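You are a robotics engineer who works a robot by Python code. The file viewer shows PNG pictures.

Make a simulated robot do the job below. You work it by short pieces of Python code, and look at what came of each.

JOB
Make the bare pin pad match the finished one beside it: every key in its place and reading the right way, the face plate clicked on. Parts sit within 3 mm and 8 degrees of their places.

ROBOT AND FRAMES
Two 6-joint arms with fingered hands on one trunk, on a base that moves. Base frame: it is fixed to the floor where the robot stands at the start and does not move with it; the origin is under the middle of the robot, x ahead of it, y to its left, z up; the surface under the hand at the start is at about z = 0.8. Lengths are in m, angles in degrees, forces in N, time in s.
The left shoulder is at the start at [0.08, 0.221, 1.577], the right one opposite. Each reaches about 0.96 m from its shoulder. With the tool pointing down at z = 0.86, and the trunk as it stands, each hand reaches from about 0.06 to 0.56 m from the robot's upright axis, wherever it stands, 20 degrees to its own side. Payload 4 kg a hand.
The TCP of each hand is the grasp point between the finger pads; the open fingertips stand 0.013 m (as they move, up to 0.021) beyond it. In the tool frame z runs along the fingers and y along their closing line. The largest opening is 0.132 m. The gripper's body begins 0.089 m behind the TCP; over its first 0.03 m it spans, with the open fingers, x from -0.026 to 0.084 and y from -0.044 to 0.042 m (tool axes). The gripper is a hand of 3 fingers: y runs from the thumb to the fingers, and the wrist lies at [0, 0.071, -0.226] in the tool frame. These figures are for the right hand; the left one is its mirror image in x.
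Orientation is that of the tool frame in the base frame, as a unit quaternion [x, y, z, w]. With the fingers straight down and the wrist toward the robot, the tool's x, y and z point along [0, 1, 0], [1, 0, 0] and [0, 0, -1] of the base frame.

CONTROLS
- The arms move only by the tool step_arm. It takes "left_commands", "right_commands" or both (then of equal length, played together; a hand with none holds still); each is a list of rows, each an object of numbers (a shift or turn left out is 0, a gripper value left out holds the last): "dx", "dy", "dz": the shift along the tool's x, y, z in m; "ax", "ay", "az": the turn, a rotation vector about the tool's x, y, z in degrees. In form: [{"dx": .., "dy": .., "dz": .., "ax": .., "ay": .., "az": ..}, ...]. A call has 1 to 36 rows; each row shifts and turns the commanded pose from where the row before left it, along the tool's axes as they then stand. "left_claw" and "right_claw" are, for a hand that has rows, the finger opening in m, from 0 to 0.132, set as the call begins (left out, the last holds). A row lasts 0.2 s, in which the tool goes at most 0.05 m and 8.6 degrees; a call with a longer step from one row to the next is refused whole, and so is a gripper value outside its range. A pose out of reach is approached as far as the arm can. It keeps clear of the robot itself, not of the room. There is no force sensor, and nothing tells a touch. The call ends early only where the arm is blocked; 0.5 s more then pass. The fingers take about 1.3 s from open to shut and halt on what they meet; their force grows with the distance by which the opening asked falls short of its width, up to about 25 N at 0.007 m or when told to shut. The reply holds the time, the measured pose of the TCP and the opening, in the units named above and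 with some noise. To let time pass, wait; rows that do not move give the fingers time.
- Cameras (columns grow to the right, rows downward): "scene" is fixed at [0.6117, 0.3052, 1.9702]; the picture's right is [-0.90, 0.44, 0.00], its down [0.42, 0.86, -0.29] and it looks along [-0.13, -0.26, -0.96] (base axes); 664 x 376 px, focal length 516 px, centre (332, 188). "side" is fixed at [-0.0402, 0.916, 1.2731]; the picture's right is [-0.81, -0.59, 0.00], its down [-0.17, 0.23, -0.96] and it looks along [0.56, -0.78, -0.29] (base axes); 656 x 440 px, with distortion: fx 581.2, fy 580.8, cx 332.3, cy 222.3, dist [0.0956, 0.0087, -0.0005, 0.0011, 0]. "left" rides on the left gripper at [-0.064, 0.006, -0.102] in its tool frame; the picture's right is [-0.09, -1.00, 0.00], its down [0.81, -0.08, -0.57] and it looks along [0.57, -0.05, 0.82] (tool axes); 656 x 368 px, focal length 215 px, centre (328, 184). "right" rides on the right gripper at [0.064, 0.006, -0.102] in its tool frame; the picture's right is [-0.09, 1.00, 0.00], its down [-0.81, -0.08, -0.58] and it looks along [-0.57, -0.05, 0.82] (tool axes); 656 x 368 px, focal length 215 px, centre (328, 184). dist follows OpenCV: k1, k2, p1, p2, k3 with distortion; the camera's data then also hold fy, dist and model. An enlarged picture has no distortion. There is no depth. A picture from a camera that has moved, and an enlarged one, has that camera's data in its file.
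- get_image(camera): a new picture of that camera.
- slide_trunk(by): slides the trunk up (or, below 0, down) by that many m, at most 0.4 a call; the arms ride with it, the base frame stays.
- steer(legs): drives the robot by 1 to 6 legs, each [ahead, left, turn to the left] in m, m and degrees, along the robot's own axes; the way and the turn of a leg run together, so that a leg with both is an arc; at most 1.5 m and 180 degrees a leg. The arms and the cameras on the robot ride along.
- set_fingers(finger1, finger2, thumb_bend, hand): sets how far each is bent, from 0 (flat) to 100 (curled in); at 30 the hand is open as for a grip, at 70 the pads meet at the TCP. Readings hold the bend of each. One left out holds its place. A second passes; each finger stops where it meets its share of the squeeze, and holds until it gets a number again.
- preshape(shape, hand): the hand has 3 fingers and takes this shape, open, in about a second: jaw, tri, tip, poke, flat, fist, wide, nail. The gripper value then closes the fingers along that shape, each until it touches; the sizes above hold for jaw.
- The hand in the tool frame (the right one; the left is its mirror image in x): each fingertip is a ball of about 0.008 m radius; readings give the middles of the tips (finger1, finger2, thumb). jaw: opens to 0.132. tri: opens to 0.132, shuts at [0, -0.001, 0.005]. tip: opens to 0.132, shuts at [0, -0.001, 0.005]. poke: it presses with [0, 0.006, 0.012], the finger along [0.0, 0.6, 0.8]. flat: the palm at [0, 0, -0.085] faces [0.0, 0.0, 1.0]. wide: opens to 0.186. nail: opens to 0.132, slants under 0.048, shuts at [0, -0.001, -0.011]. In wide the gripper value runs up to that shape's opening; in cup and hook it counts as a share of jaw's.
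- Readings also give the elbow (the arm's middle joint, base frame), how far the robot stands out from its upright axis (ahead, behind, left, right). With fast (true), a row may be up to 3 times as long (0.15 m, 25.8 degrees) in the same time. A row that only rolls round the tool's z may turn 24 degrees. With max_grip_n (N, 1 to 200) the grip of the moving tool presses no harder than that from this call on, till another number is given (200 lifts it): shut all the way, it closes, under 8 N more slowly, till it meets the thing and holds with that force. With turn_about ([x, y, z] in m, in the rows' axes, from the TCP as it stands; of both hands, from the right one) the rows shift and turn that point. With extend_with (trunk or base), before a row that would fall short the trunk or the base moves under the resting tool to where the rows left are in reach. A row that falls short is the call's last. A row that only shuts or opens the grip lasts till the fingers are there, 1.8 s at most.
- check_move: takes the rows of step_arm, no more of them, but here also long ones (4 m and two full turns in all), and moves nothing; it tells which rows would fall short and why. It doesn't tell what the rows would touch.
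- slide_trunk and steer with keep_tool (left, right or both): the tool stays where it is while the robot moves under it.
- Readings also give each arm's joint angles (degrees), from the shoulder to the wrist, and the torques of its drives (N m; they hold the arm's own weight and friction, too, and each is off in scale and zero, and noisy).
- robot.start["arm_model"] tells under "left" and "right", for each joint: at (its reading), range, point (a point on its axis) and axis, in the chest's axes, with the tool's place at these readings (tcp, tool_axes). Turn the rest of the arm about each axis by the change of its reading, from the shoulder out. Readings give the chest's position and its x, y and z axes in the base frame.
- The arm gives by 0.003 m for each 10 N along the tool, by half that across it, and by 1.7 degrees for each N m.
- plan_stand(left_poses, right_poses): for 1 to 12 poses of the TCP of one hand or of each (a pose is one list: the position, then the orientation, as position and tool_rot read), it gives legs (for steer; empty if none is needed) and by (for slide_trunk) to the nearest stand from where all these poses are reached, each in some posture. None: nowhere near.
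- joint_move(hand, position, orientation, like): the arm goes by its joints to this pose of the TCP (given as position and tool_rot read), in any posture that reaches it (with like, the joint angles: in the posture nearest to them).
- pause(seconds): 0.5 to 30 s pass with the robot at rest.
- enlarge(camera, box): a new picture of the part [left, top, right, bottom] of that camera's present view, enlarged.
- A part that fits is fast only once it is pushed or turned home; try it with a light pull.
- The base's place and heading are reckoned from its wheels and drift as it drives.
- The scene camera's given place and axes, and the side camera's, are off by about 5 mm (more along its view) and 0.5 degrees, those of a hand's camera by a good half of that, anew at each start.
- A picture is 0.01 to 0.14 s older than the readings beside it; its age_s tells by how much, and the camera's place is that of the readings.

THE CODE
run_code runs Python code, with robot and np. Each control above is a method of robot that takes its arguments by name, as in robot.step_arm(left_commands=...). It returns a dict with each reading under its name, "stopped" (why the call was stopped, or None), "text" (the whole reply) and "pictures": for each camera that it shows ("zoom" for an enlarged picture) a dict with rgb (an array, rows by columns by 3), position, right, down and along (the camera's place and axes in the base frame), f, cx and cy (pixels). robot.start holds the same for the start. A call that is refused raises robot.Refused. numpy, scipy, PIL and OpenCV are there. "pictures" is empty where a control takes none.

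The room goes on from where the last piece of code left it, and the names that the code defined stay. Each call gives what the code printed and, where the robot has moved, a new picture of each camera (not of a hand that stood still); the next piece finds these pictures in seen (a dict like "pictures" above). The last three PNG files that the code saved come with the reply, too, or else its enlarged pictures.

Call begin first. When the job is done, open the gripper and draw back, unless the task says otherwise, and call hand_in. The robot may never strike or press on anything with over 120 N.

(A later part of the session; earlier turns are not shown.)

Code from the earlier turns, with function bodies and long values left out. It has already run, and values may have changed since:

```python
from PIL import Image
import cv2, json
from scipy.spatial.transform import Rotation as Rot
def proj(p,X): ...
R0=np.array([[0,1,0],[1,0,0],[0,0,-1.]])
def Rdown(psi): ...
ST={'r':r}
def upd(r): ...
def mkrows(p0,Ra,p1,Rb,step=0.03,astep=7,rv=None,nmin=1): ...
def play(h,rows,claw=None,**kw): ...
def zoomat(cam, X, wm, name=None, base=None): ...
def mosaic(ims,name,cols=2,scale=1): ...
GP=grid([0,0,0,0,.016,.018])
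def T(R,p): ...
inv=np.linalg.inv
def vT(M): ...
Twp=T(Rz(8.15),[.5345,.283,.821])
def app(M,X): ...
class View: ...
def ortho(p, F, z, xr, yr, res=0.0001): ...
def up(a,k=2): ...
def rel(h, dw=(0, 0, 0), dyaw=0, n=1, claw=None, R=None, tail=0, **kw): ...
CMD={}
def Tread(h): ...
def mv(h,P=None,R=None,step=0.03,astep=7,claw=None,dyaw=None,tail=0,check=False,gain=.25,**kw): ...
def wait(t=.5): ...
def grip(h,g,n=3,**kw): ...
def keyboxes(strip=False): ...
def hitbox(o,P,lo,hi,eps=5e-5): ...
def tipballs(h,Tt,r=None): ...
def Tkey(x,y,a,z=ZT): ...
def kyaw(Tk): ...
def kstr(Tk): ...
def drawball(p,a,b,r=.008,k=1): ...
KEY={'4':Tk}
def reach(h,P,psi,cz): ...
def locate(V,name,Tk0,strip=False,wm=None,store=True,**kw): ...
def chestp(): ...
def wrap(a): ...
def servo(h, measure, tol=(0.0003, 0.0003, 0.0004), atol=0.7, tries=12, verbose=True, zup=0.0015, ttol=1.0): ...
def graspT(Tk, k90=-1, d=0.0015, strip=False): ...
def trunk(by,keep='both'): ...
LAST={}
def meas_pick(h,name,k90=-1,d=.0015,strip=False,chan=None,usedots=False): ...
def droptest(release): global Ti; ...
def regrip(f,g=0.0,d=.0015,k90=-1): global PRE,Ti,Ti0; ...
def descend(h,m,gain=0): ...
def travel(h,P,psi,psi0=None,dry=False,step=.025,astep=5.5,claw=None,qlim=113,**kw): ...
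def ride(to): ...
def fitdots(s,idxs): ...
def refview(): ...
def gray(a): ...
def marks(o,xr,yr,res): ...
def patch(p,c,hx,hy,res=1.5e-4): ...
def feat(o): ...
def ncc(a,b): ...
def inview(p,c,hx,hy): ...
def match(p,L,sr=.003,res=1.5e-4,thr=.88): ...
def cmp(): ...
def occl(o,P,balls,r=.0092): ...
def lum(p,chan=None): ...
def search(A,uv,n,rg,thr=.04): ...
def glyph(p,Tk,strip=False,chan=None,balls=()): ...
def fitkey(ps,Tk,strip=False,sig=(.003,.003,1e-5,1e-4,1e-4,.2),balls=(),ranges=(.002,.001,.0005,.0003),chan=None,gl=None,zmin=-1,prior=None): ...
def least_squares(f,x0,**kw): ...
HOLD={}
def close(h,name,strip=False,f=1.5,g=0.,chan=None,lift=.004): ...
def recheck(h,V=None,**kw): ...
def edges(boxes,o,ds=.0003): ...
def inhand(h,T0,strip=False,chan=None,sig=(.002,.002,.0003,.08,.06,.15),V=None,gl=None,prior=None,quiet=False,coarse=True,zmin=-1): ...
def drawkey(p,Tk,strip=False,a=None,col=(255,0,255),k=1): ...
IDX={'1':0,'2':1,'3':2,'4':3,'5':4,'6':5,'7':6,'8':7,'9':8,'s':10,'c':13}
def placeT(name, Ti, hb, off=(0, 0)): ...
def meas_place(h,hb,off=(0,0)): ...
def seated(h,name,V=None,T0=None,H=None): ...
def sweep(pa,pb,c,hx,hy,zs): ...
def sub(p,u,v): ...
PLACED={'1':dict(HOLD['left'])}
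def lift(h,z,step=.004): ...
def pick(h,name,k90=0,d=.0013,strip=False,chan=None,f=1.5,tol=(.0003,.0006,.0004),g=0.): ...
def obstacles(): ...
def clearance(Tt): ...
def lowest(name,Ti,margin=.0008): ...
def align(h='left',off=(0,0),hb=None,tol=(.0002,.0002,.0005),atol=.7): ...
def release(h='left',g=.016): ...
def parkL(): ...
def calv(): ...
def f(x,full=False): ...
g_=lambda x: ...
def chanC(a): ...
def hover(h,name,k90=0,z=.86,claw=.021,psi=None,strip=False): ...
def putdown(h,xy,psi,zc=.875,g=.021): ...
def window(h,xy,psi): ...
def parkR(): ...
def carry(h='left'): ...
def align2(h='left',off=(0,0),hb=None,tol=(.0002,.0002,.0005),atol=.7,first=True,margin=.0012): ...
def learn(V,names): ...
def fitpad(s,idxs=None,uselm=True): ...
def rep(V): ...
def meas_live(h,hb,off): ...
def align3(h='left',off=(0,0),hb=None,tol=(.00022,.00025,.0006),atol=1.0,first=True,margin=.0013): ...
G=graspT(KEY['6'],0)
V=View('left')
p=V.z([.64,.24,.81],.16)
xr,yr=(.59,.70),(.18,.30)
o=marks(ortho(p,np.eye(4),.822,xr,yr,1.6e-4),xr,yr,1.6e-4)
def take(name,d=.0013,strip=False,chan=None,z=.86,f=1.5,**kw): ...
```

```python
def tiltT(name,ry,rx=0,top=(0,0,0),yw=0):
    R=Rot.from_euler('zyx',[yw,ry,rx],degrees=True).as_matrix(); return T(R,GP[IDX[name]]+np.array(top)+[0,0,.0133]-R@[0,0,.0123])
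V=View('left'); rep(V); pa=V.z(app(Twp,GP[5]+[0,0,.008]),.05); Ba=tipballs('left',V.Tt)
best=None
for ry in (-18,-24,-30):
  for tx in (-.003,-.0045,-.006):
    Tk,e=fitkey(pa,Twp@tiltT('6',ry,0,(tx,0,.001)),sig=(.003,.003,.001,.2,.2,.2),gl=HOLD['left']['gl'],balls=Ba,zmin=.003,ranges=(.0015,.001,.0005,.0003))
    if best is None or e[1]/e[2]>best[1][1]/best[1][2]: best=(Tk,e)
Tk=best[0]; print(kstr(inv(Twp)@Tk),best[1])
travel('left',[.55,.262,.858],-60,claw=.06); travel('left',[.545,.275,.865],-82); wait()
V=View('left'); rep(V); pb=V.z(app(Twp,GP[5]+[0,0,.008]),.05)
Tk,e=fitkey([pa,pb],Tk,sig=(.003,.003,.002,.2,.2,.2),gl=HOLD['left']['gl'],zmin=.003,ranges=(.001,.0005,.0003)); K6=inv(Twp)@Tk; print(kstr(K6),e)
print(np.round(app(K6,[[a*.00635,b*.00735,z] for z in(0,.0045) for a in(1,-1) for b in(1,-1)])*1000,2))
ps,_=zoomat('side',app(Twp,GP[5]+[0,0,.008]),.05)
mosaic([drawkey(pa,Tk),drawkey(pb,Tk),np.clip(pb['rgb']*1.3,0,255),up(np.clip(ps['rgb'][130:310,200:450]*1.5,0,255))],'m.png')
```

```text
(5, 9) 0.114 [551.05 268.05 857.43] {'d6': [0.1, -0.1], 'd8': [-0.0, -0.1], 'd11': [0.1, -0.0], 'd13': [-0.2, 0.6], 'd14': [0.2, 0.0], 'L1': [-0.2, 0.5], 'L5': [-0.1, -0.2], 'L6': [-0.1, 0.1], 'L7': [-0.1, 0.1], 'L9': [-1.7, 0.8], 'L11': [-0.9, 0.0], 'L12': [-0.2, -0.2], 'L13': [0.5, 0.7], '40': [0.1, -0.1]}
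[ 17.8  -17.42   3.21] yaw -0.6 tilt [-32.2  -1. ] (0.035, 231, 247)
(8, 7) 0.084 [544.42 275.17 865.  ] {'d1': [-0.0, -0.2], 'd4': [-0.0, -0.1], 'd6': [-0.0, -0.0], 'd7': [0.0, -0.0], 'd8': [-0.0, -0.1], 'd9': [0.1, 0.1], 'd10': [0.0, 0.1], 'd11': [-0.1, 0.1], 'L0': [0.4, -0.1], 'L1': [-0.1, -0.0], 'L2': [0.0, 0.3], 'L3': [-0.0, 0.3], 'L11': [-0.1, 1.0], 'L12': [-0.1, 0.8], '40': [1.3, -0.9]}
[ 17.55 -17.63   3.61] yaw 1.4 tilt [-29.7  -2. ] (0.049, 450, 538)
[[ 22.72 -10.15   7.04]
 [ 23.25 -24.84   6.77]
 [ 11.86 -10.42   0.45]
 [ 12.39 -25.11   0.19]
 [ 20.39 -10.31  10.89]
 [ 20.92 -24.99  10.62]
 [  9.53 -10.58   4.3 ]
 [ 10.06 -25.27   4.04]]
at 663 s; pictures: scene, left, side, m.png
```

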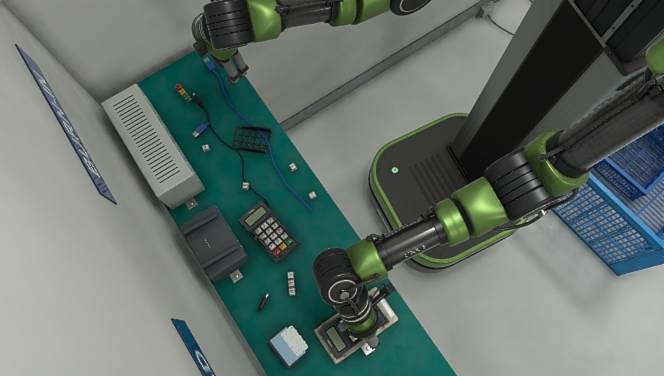

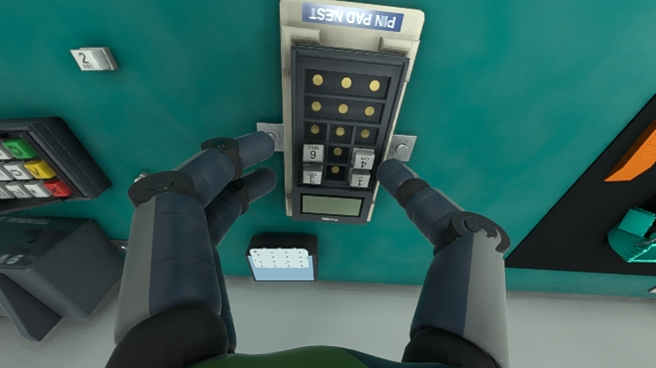

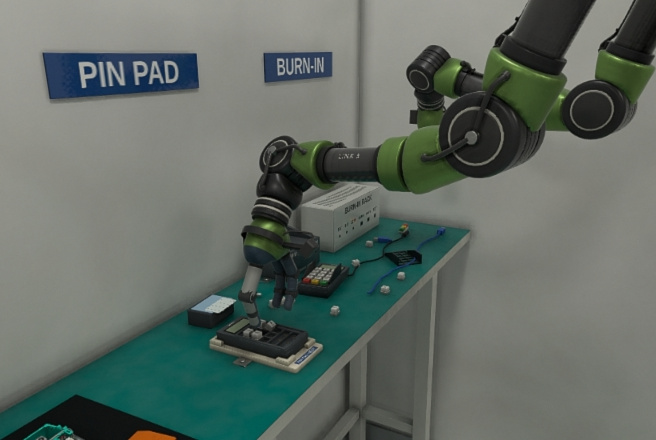

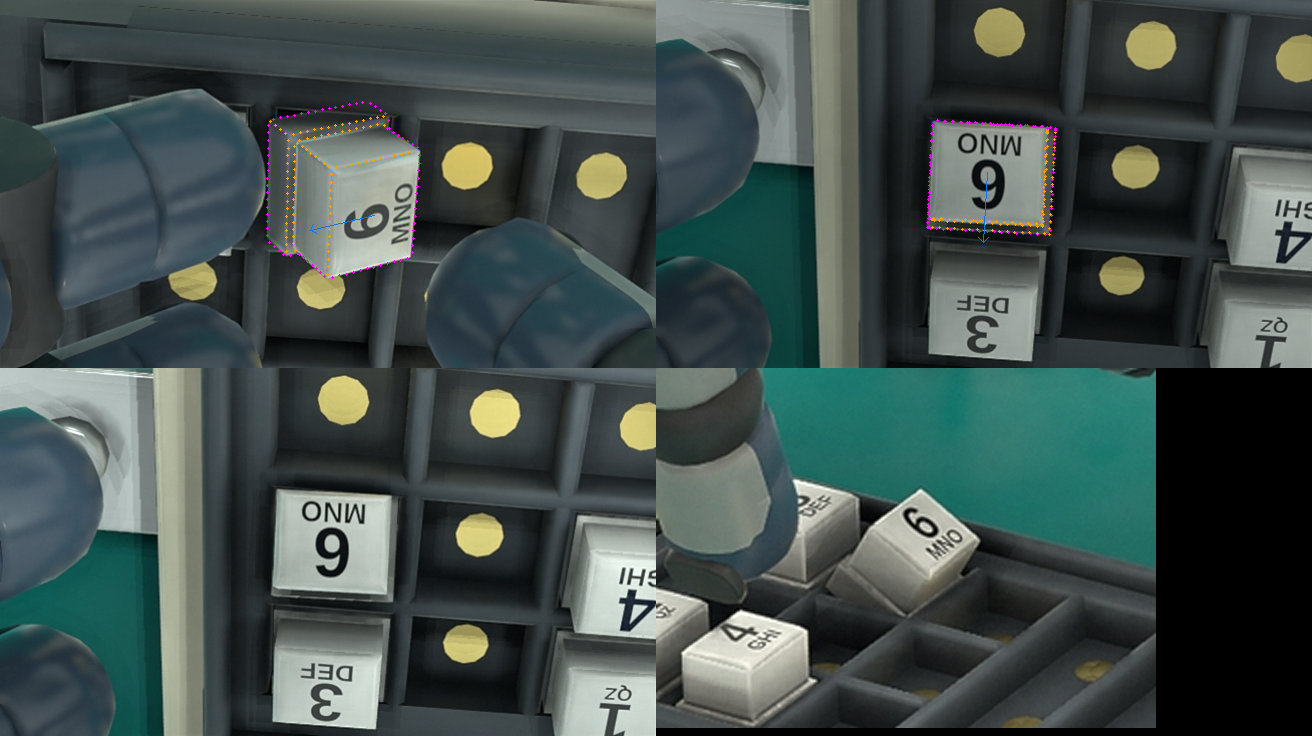

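```python
r=upd(robot.preshape(shape='poke',hand='left')); wait(); print(r['left_fingertips'],r['left_bend'],r['left_finger_gap'])
travel('left',[.548,.28,.864],-50); travel('left',[.548,.285,.862],8.15); wait()
V=View('left'); rep(V); print(ST['r']['left_fingertips'])
p=V.z(V.Tt[:3,3],.1); a=p['rgb'].copy()
for b in ST['r']['left_fingertips']: drawball(p,a,app(V.Tt,b),.0085)
ps,_=zoomat('side',V.Tt[:3,3]+[0,0,0],.12)
mosaic([a,ps['rgb']],'m.png')
```

```text
[[-0.0122, 0.0134, -0.0199], [0.0121, 0.0132, -0.02], [-0.0005, 0.0258, -0.0122]] [74.0, 75.0, 71.0] 0.0
(11, 10) 0.112 [548.19 286.5  861.72] {'d1': [-0.0, -0.2], 'd4': [-0.0, -0.1], 'd6': [-0.0, -0.1], 'd7': [-0.1, -0.0], 'd8': [-0.1, 0.1], 'd9': [0.1, -0.0], 'd10': [-0.0, 0.0], 'd11': [-0.0, 0.1], 'd12': [0.1, -0.0], 'd13': [0.2, 0.0], 'd14': [0.1, 0.1], 'L1': [-0.1, 0.4], 'L3': [-0.3, 0.2], 'L4': [0.1, -0.0], 'L5': [-0.2, -0.2], 'L6': [-0.2, 0.0], 'L7': [-0.2, 0.0], 'L8': [-0.2, 0.0], 'L13': [0.0, -0.1], '30': [1.0, -0.8], '40': [0.0, 0.2]}
[[-0.0123, 0.0143, -0.0218], [0.0126, 0.0141, -0.0217], [0.0005, 0.0264, -0.0135]]
at 670 s; pictures: scene, left, side, m.png
```

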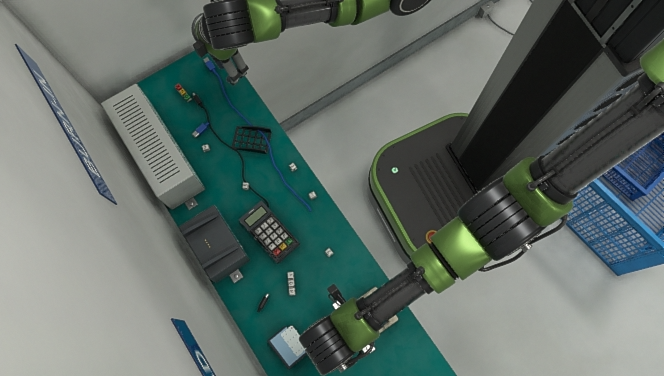

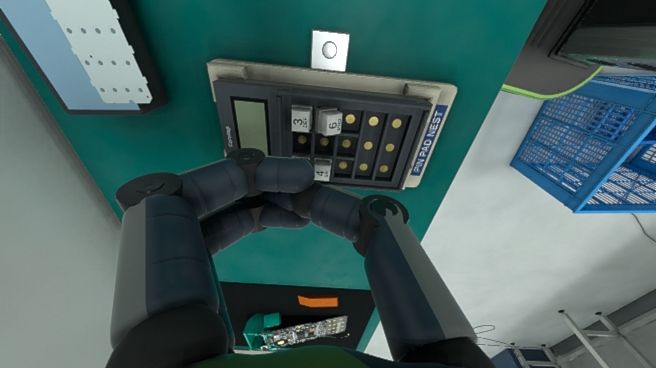

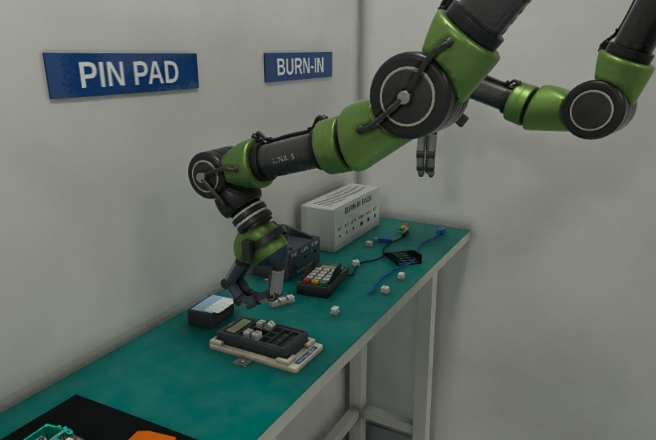

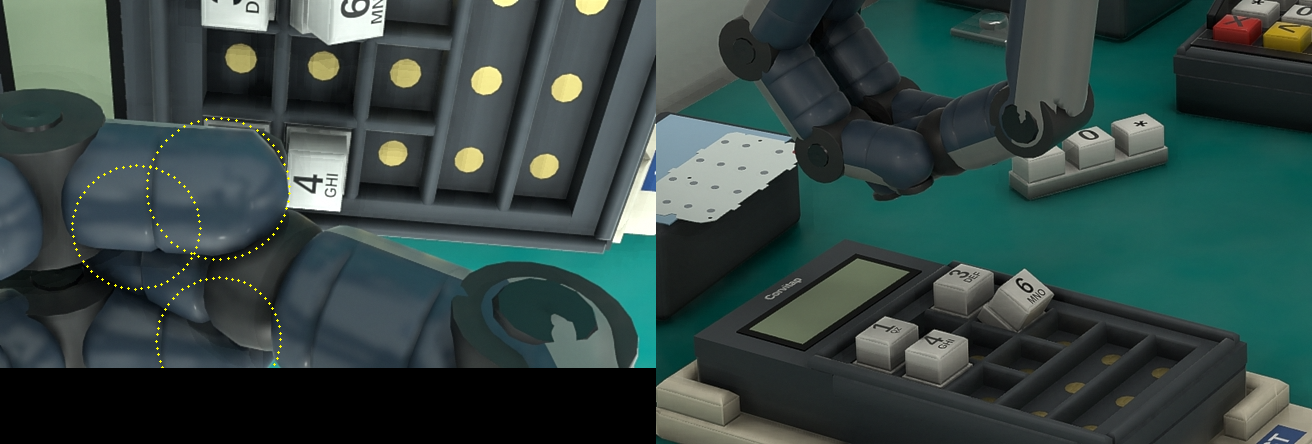

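```python
r=upd(robot.preshape(shape='tip',hand='left')); r=grip('left',.045,6,max_grip_n=200); wait(); r=ST['r']; print(r['left_fingertips'],r['left_bend'],r['left_finger_gap'])
V=View('left'); rep(V)
p=V.z(app(V.Tt,[0,-.02,0]),.1); a=p['rgb'].copy()
for b in ST['r']['left_fingertips']: drawball(p,a,app(V.Tt,b),.0085)
ps,_=zoomat('side',V.Tt[:3,3]+[0,0,0],.12)
mosaic([a,ps['rgb']],'m.png')
print(window('left',app(Twp,[.048,-.018,0])[:2],8.15),window('left',app(Twp,[.056,-.018,0])[:2],8.15))
```

```text
[[-0.0124, 0.0298, 0.005], [0.0119, 0.0301, 0.0054], [-0.0007, -0.0309, 0.0039]] [57.0, 57.0, 56.0] 0.0451
(8, 12) 0.08 [547.74 286.18 862.05] {'d4': [-0.0, -0.2], 'd6': [0.0, -0.1], 'd7': [-0.0, -0.0], 'd8': [-0.1, -0.0], 'd10': [-0.0, 0.0], 'd11': [0.0, 0.1], 'd13': [0.1, 0.0], 'd14': [0.1, 0.0], 'L1': [-0.0, 0.3], 'L3': [-0.3, 0.1], 'L5': [-0.1, -0.1], 'L6': [-0.1, 0.1], 'L7': [-0.1, 0.1], 'L8': [-0.1, 0.1], 'L11': [-0.6, -0.1], 'L12': [-0.1, -0.4], 'L13': [0.1, -0.2], '10': [0.1, 0.1], '30': [1.0, -0.9], '40': [0.0, 0.1]}
(0.64, 0.65) (0.63, 0.63)
at 674 s; pictures: scene, left, side, m.png
```

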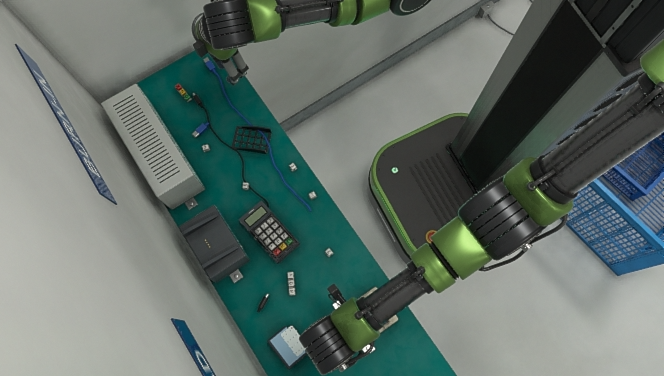

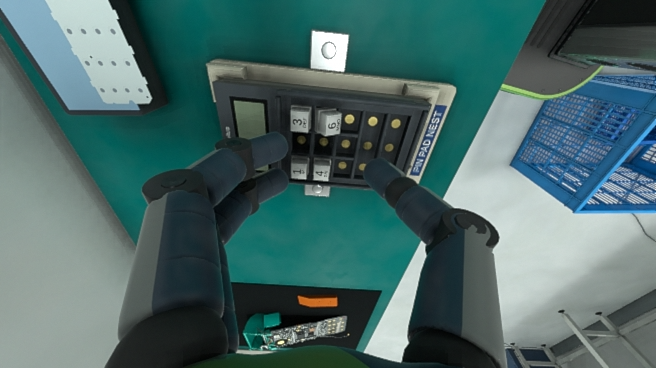

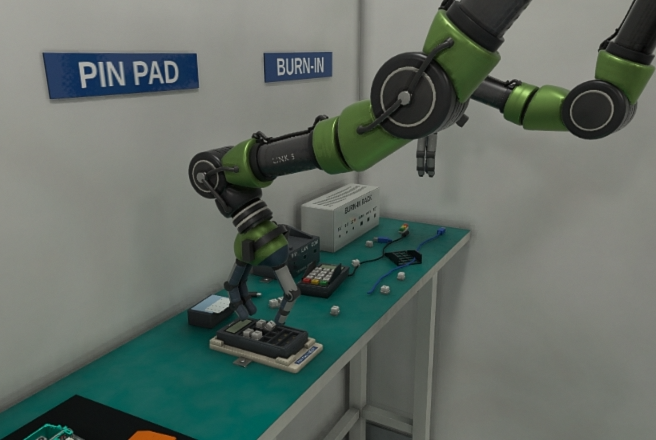

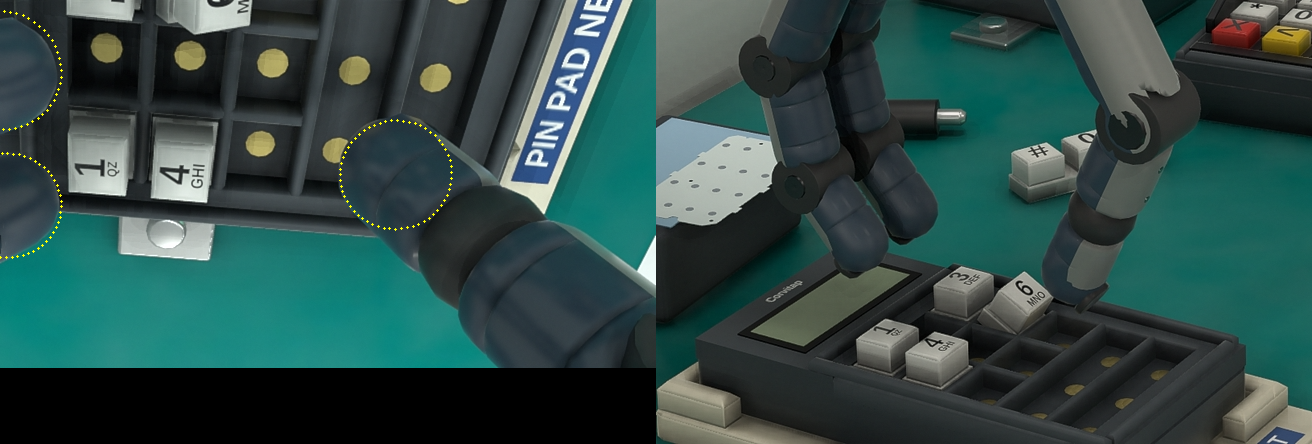

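```python
travel('left',[.54,.28,.868],-70); travel('left',[.50,.245,.875],-150,claw=.115); wait(); r=ST['r']; print(r['left_fingertips'],r['left_bend'],r['left_finger_gap'])
V=View('left'); rep(V); th=np.array(r['left_fingertips'][2]); th[0]=0
p=V.z(app(V.Tt,th),.08); a=p['rgb'].copy(); drawball(p,a,app(V.Tt,th),.0085)
ps,_=zoomat('side',app(V.Tt,th),.12); print(app(inv(Twp)@V.Tt,th))
mosaic([a,ps['rgb']],'m.png')
```

```text
[[-0.012, 0.0657, 0.0045], [0.0119, 0.0653, 0.0044], [-0.0003, -0.0667, 0.0042]] [35.0, 35.0, 35.0] 0.116
(10, 8) 0.171 [499.5  245.19 875.31] {'d1': [-0.3, -0.0], 'd4': [-0.2, -0.0], 'd6': [0.0, 0.0], 'd7': [-0.0, 0.0], 'd8': [-0.1, -0.1], 'd9': [0.2, 0.1], 'd10': [-0.0, 0.1], 'd11': [-0.1, -0.0], 'd13': [0.0, -0.1], 'd14': [-0.1, 0.0], 'L0': [0.2, -0.2], 'L2': [0.3, 0.2], 'L5': [0.6, 0.3], 'L6': [0.9, 0.5], 'L9': [0.5, 0.1], 'L13': [-0.0, -1.1], '10': [0.3, -2.1], '40': [0.2, -2.4]}
[ 0.022  -0.0078  0.0506]
at 682 s; pictures: scene, left, side, m.png
```

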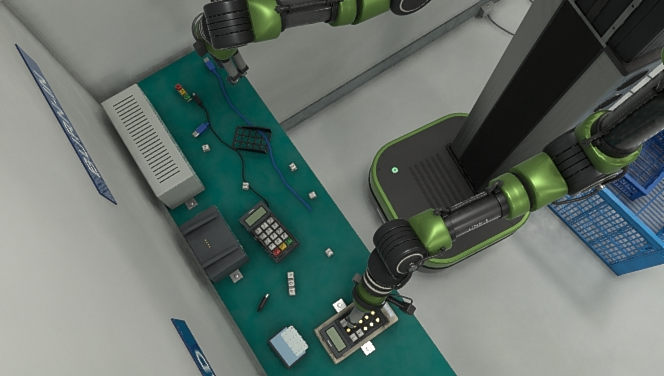

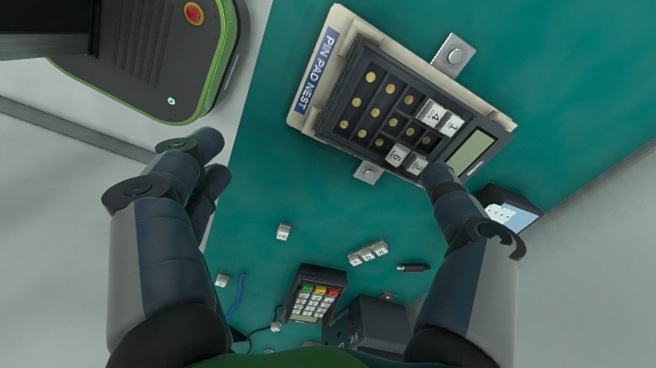

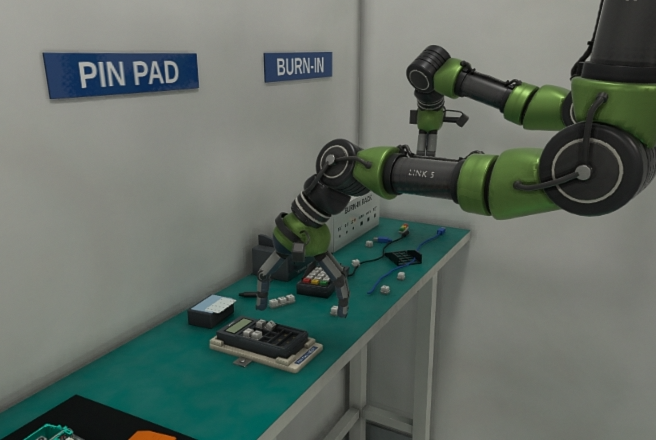

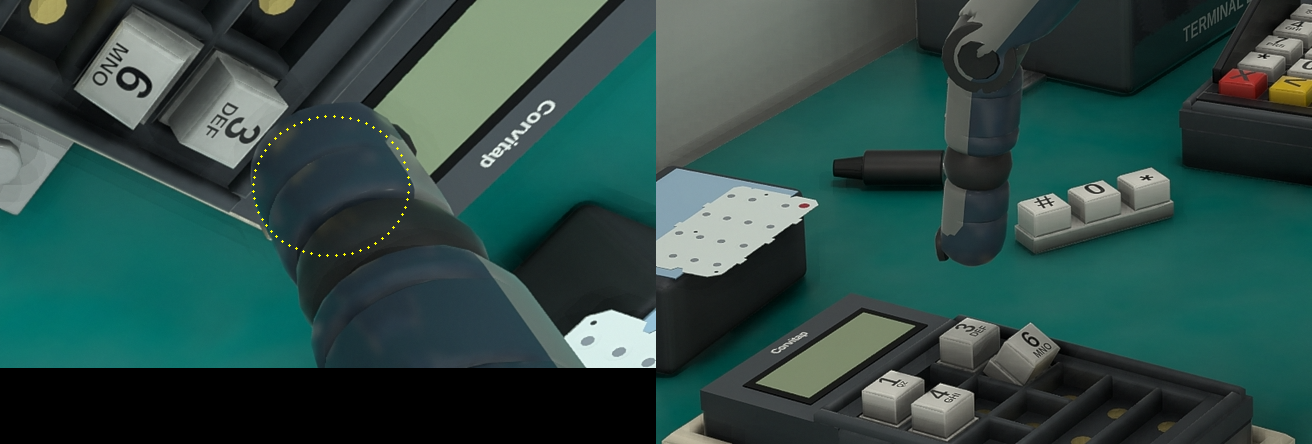

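```python
TH=np.array([0,-.0667,.0042])
def meas_thumb(Xp,psi=-150):
    def m():
        V=View('left'); LAST['V']=V
        if sum(V.n)<5 or V.err>.3: rep(V); raise Exception('pad fit')
        R=Rdown(psi); return V.Tt,T(R,app(Twp,Xp)-R@TH)
    return m
edge=app(K6,[.0055,0,.0123]); print(edge)
X0=np.array([edge[0]-.0015,-.0177,edge[2]+.0087+.004])
m=meas_thumb(X0); descend('left',m); print(servo('left',m,tol=(.0004,.0004,.0005)))
V=LAST['V']
def sideview(X=None,w=.05):
    p,_=zoomat('side',app(Twp,GP[5]+[0,0,.012]) if X is None else X,w); return p
ps=sideview()
# side camera shift from seated keys
ds=[]
for n in '134':
    T0=Twp@T(np.eye(3),GP[IDX[n]]+[0,0,.0017]); best=None
    for dx in(-.003,0,.003):
      for dz in (-.003,0,.003):
        T1=T0.copy(); T1[:3,3]+=ps['right']*dx+ps['down']*dz
        Tk,e=fitkey(ps,T1,sig=(.01,.01,.01,.002,.002,.002),zmin=.0065,ranges=(.002,.001,.0006),gl=PLACED[n]['gl'])
        if best is None or e[1]>best[1][1]: best=(Tk,e)
    d=proj(ps,app(best[0],[0,0,.012]))[0]-proj(ps,app(T0,[0,0,.012]))[0]; print(n,d,best[1]); ds.append(d)
DS=np.median(ds,0)
def sidefix(p): q=dict(p); q['cx']=p['cx']+DS[0]*p['f']/ps['f']; q['cy']=p['cy']+DS[1]*p['f']/ps['f']; return q
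q=sidefix(ps); a=drawkey(q,Twp@K6,k=3); drawball(q,a,app(V.Tt,TH),.0087,k=3)
Image.fromarray(a[200:1000,500:1500]).save('z0.png')
```

```text
[ 0.0159 -0.0179  0.017 ]
  servo 0 [-0.15 -0.55 -0.06] [ 0.07  0.38 -0.14]
  servo 1 [ 0.82 -0.29 -0.45] [ 0.09  0.37 -0.13]
  servo 2 [0.   0.95 0.07] [ 0.09  0.35 -0.12]
  servo 3 [ 0.2  -0.47  0.66] [ 0.04  0.37 -0.14]
  servo 4 [ 0.4   0.31 -0.25] [ 0.1   0.36 -0.13]
  servo 5 [ 0.96 -0.39 -0.61] [ 0.1   0.32 -0.13]
  servo 6 [-0.34 -0.17 -0.89] [ 0.12  0.36 -0.12]
  servo 7 [-0.32  0.65 -0.13] [ 0.03  0.34 -0.12]
  servo 8 [-0.67  0.44  0.47] [ 0.08  0.35 -0.12]
  servo 9 [-0.1  -0.14  0.13] [ 0.07  0.36 -0.13]
True
1 [-10.1816   2.6333] (0.089, 122, 225)
3 [-9.7723  2.9452] (0.126, 128, 225)
4 [-10.1017   2.7919] (0.128, 109, 225)
at 698 s; pictures: scene, left, side, z0.png
```

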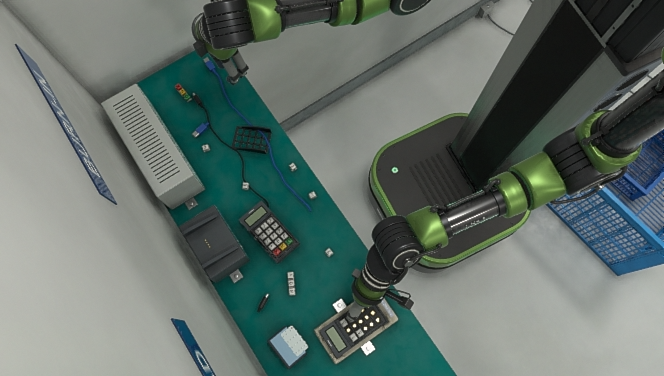

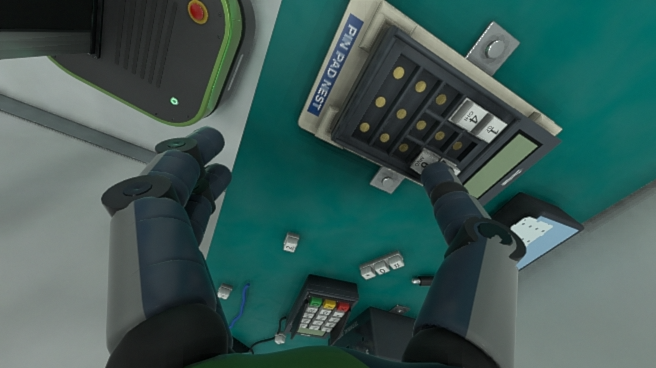

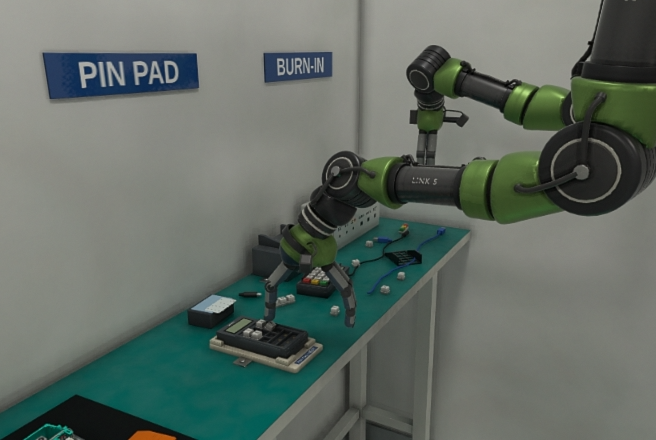

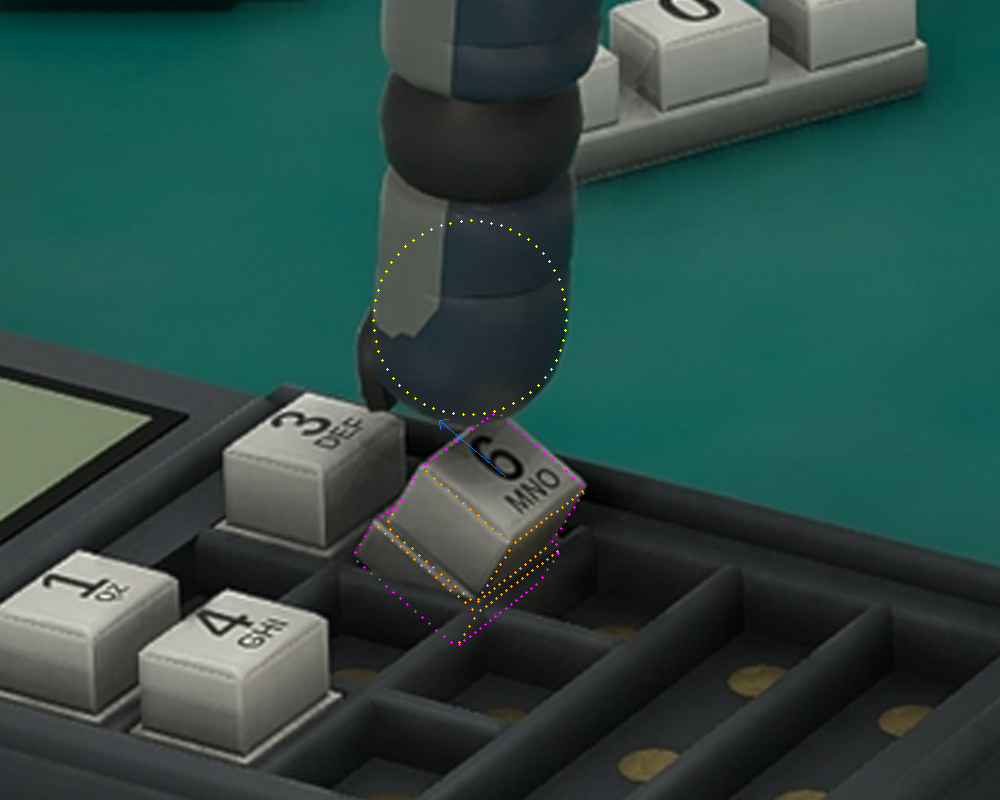

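```python
def padmove(d,n=2):
    C=CMD['left']; P=C[:3,3]+Twp[:3,:3]@np.array(d); r=play('left',mkrows(C[:3,3],C[:3,:3],P,C[:3,:3],nmin=n)+[{}]); CMD['left']=T(C[:3,:3],P); wait(); return r
def snap():
    V=View('left'); r=ST['r']; print(np.round(app(inv(Twp)@V.Tt,TH)*1000,2),r['left_fingertips'][2],r['left_joint torques'])
    p=sideview(); return up(np.clip(p['rgb'][110:330,190:470]*1.3,0,255))
ims=[]
padmove([0,0,-.0042],3); ims.append(snap())
padmove([.002,0,.0007]); ims.append(snap())
padmove([.002,0,.0003]); ims.append(snap())
mosaic(ims,'m.png',3,.85)
```

```text
[ 14.45 -18.78  25.02] [-0.0006, -0.0659, 0.003] [0.32, 8.0, -0.22, 6.3, -0.11, 0.23, 0.06]
[ 16.19 -18.51  26.16] [-0.0002, -0.066, 0.0039] [-0.01, 8.57, -0.13, 6.67, -0.24, 0.45, 0.11]
[ 18.4  -17.6   26.38] [0.0, -0.0658, 0.0039] [0.44, 7.89, -0.24, 6.93, -0.17, 0.35, 0.05]
at 703 s; pictures: scene, left, side, m.png
```

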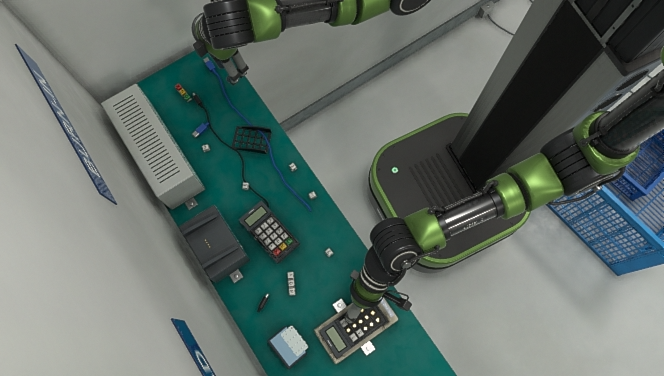

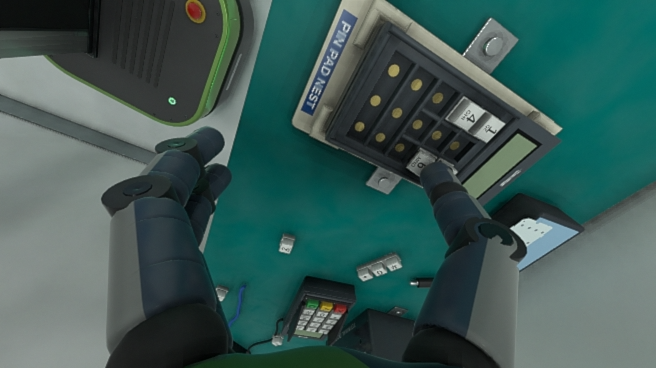

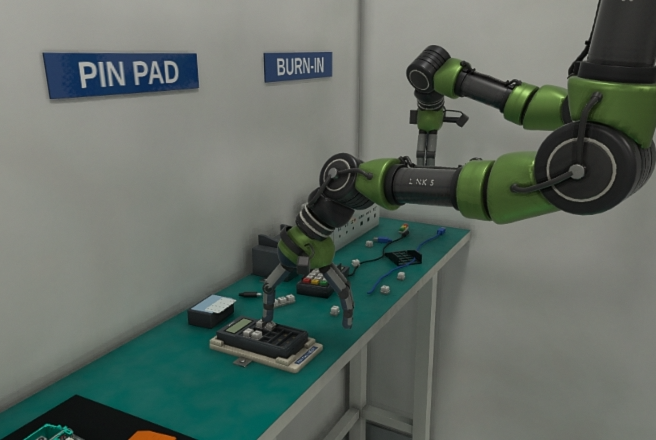

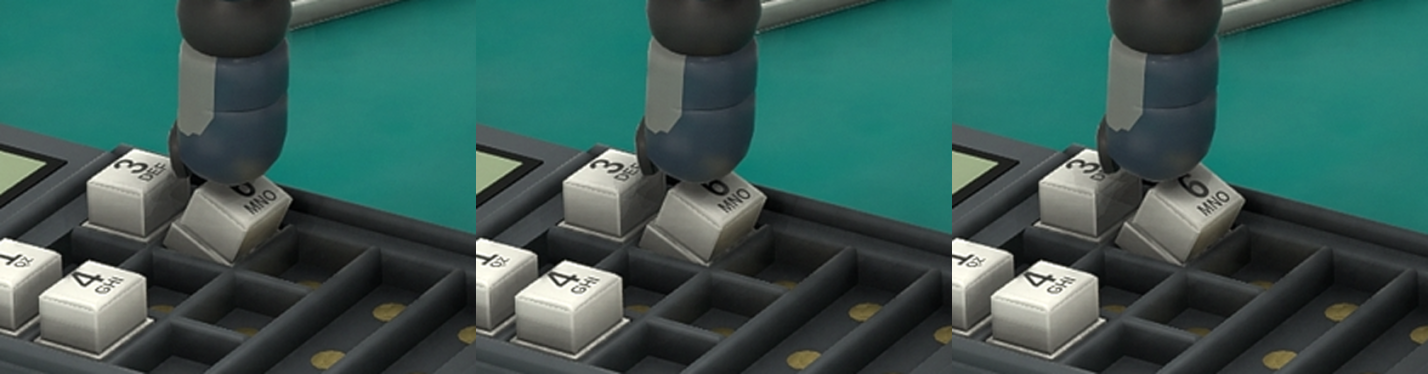

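```python
padmove([0,0,.002]); padmove([-.0045,0,0]); ims=[]
padmove([0,0,-.0043],3); ims.append(snap())
padmove([.002,0,.0002]); ims.append(snap())
padmove([.002,0,.0002]); ims.append(snap())
mosaic(ims,'m.png',3,.85)
```

```text
[ 13.75 -18.32  25.08] [0.0, -0.0658, 0.0039] [0.04, 7.63, -0.15, 6.44, -0.21, 0.58, 0.16]
[ 14.77 -17.87  25.11] [-0.0001, -0.0662, 0.0045] [0.25, 8.09, -0.21, 6.39, -0.3, 0.68, 0.12]
[ 17.94 -18.51  24.73] [-0.0005, -0.0676, 0.004] [-0.08, 6.86, -0.12, 6.21, -0.2, 0.23, 0.13]
at 711 s; pictures: scene, side, m.png
```

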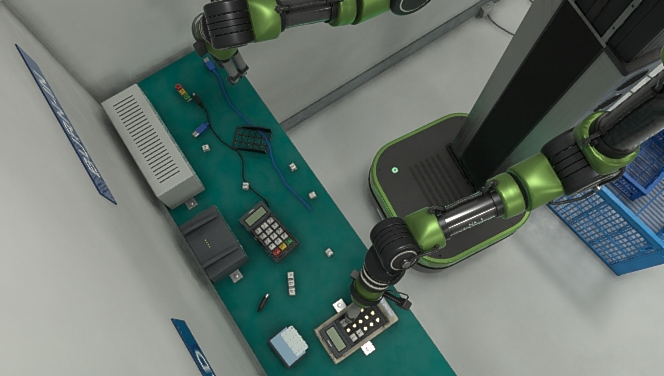

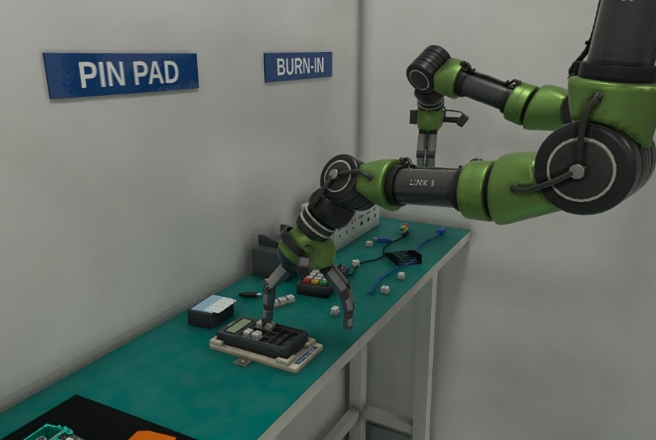

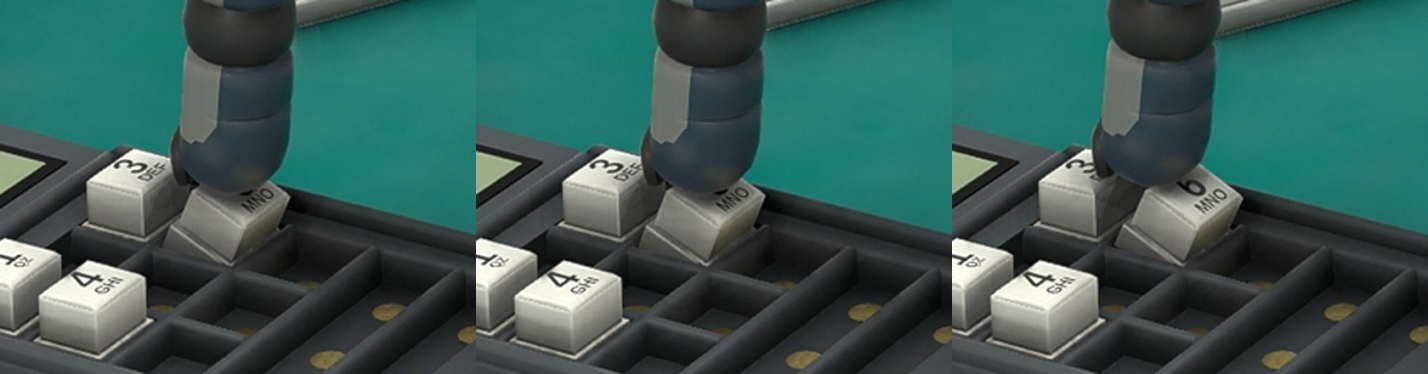

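```python
padmove([0,0,.010],3)
def fit6(K0,name='6',extra=True):
    V=View('left'); X=app(Twp,GP[IDX[name]]+[0,0,.008]); pa=V.z(X,.05); pb=sidefix(sideview(X)); B=tipballs('left',V.Tt); best=None; gl=PLACED[name]['gl']
    for K in K0:
        Tk,e=fitkey([pa,pb],Twp@K,sig=(.003,.003,.002,.2,.2,.2),gl=gl,zmin=.005,ranges=(.0015,.001,.0005,.0004),balls=B)
        if best is None or e[1]/e[2]>best[1][1]/best[1][2]: best=(Tk,e)
    Tk,e=best; K=inv(Twp)@Tk; print(kstr(K),e); print(np.round(app(K,[[a*.00635,0,z] for z in(0,.0045) for a in(1,-1)]+[[a*.0055,0,.0123] for a in(1,-1)])*1000,2))
    mosaic([drawkey(pa,Tk),drawkey(pb,Tk,k=3)[450:850,700:1300]],'m.png'); return K
K6=fit6([K6,tiltT('6',-25,0,(-.0042,0,0)),tiltT('6',-20,0,(-.0035,0,0))])
```

```text
[ 17.48 -18.25   4.15] yaw -1.3 tilt [-28.9   1. ] (0.067, 275, 440)
[[ 22.96 -18.38   7.35]
 [ 12.   -18.12   0.94]
 [ 20.69 -18.3   11.24]
 [  9.73 -18.04   4.82]
 [ 16.01 -18.15  17.54]
 [  6.52 -17.93  11.98]]
at 712 s; pictures: scene, left, side, m.png
```

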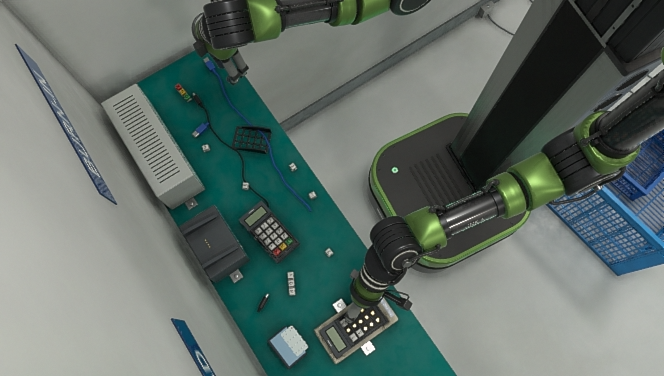

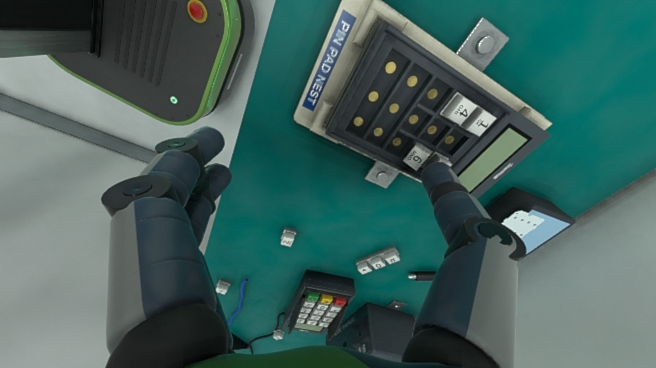

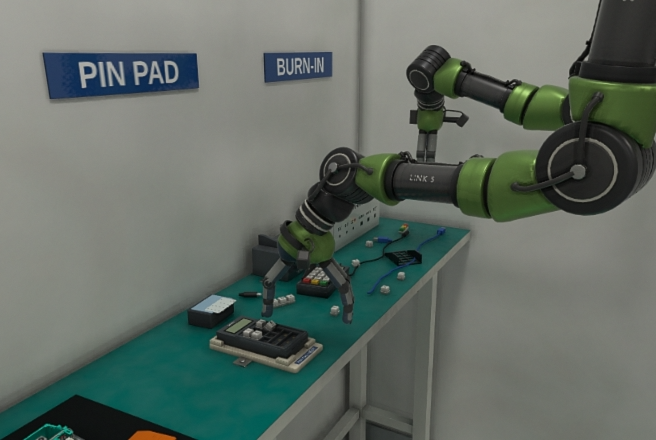

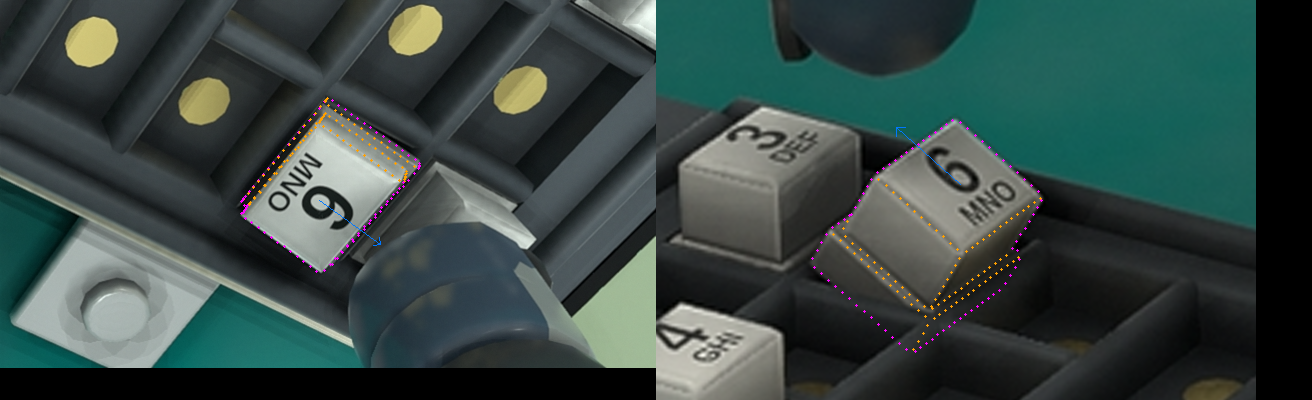

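```python
m=meas_thumb(np.array([.0075,-.018,.0245])); descend('left',m); print(servo('left',m,tol=(.0004,.0004,.0004),verbose=False))
ims=[snap()]
padmove([.0032,0,-.0012],3); ims.append(snap())
padmove([.0017,0,.0007]); ims.append(snap())
padmove([.0017,0,.0008]); ims.append(snap())
mosaic(ims,'m.png',2,1)
```

```text
True
[  7.77 -17.7   24.83] [0.0003, -0.0672, 0.0036] [0.57, 7.46, -0.13, 5.79, -0.17, 0.3, 0.03]
[ 10.77 -17.    24.65] [0.0002, -0.0674, 0.0046] [0.13, 6.45, -0.12, 5.22, -0.1, 0.27, 0.09]
[ 12.82 -16.49  24.51] [0.0, -0.0667, 0.0041] [-0.37, 8.24, -0.19, 6.13, -0.05, 0.6, 0.17]
[ 14.58 -17.52  25.04] [-0.0003, -0.0662, 0.0038] [0.09, 7.64, -0.26, 6.61, -0.34, 0.59, 0.15]
at 722 s; pictures: scene, left, side, m.png
```

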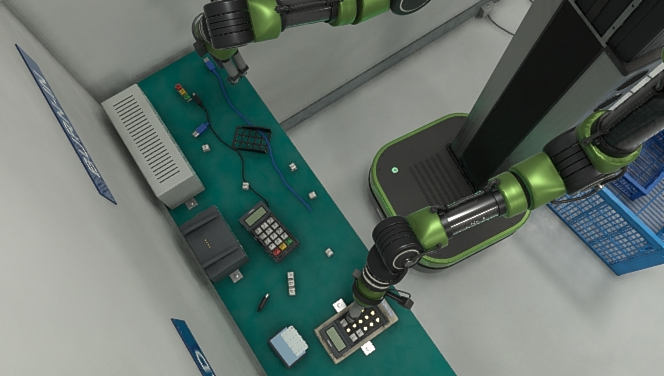

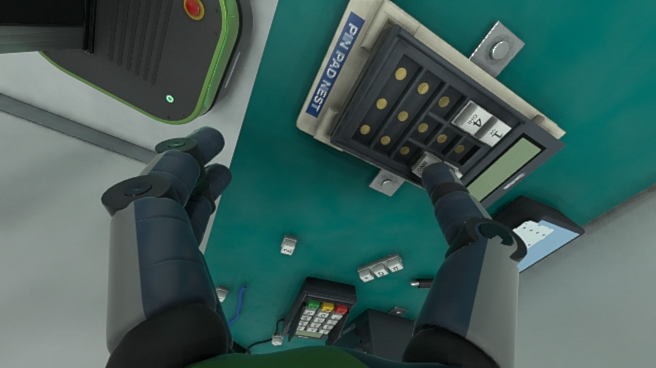

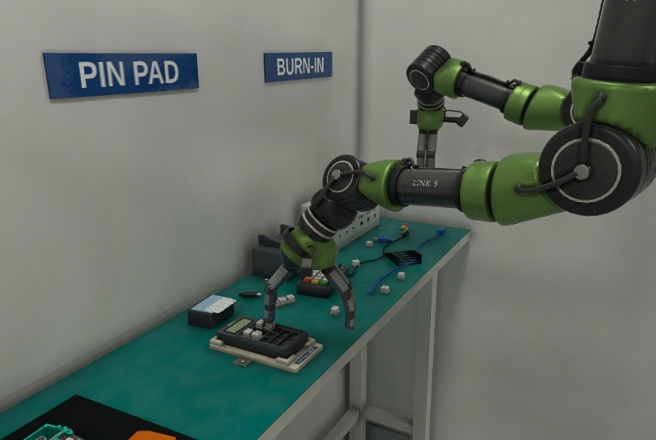

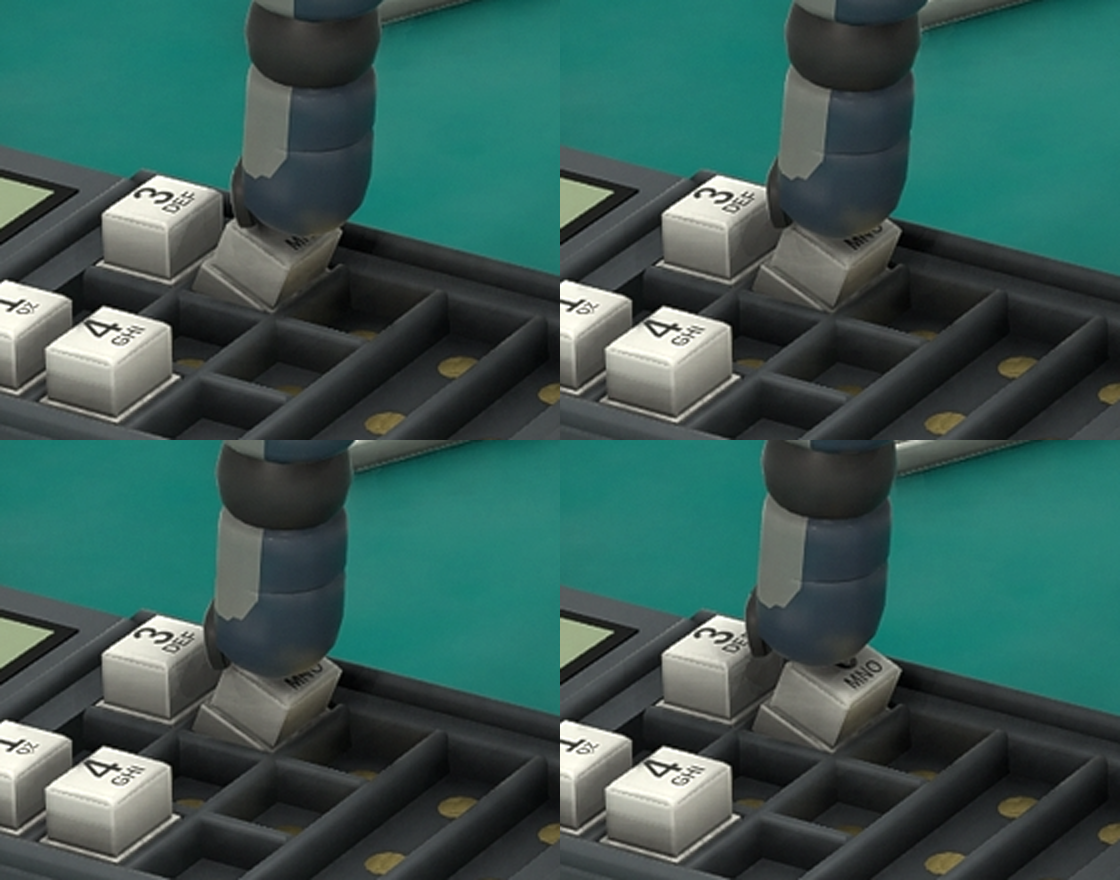

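```python
ims=[]
for k in range(3):
    padmove([.0005,0,-.0011]); ims.append(snap())
mosaic(ims,'m.png',2,1)
```

```text
[ 14.5  -17.26  24.78] [0.0001, -0.0674, 0.0035] [0.0, 6.73, -0.13, 5.92, -0.26, 0.37, 0.12]
[ 14.72 -17.03  24.68] [0.0001, -0.0674, 0.0035] [0.5, 6.87, -0.22, 5.14, -0.13, 0.22, 0.05]
[ 15.71 -17.12  24.52] [0.0, -0.0666, 0.0035] [-0.31, 6.48, -0.14, 5.03, -0.04, 0.51, 0.18]
at 726 s; pictures: scene, side, m.png
```

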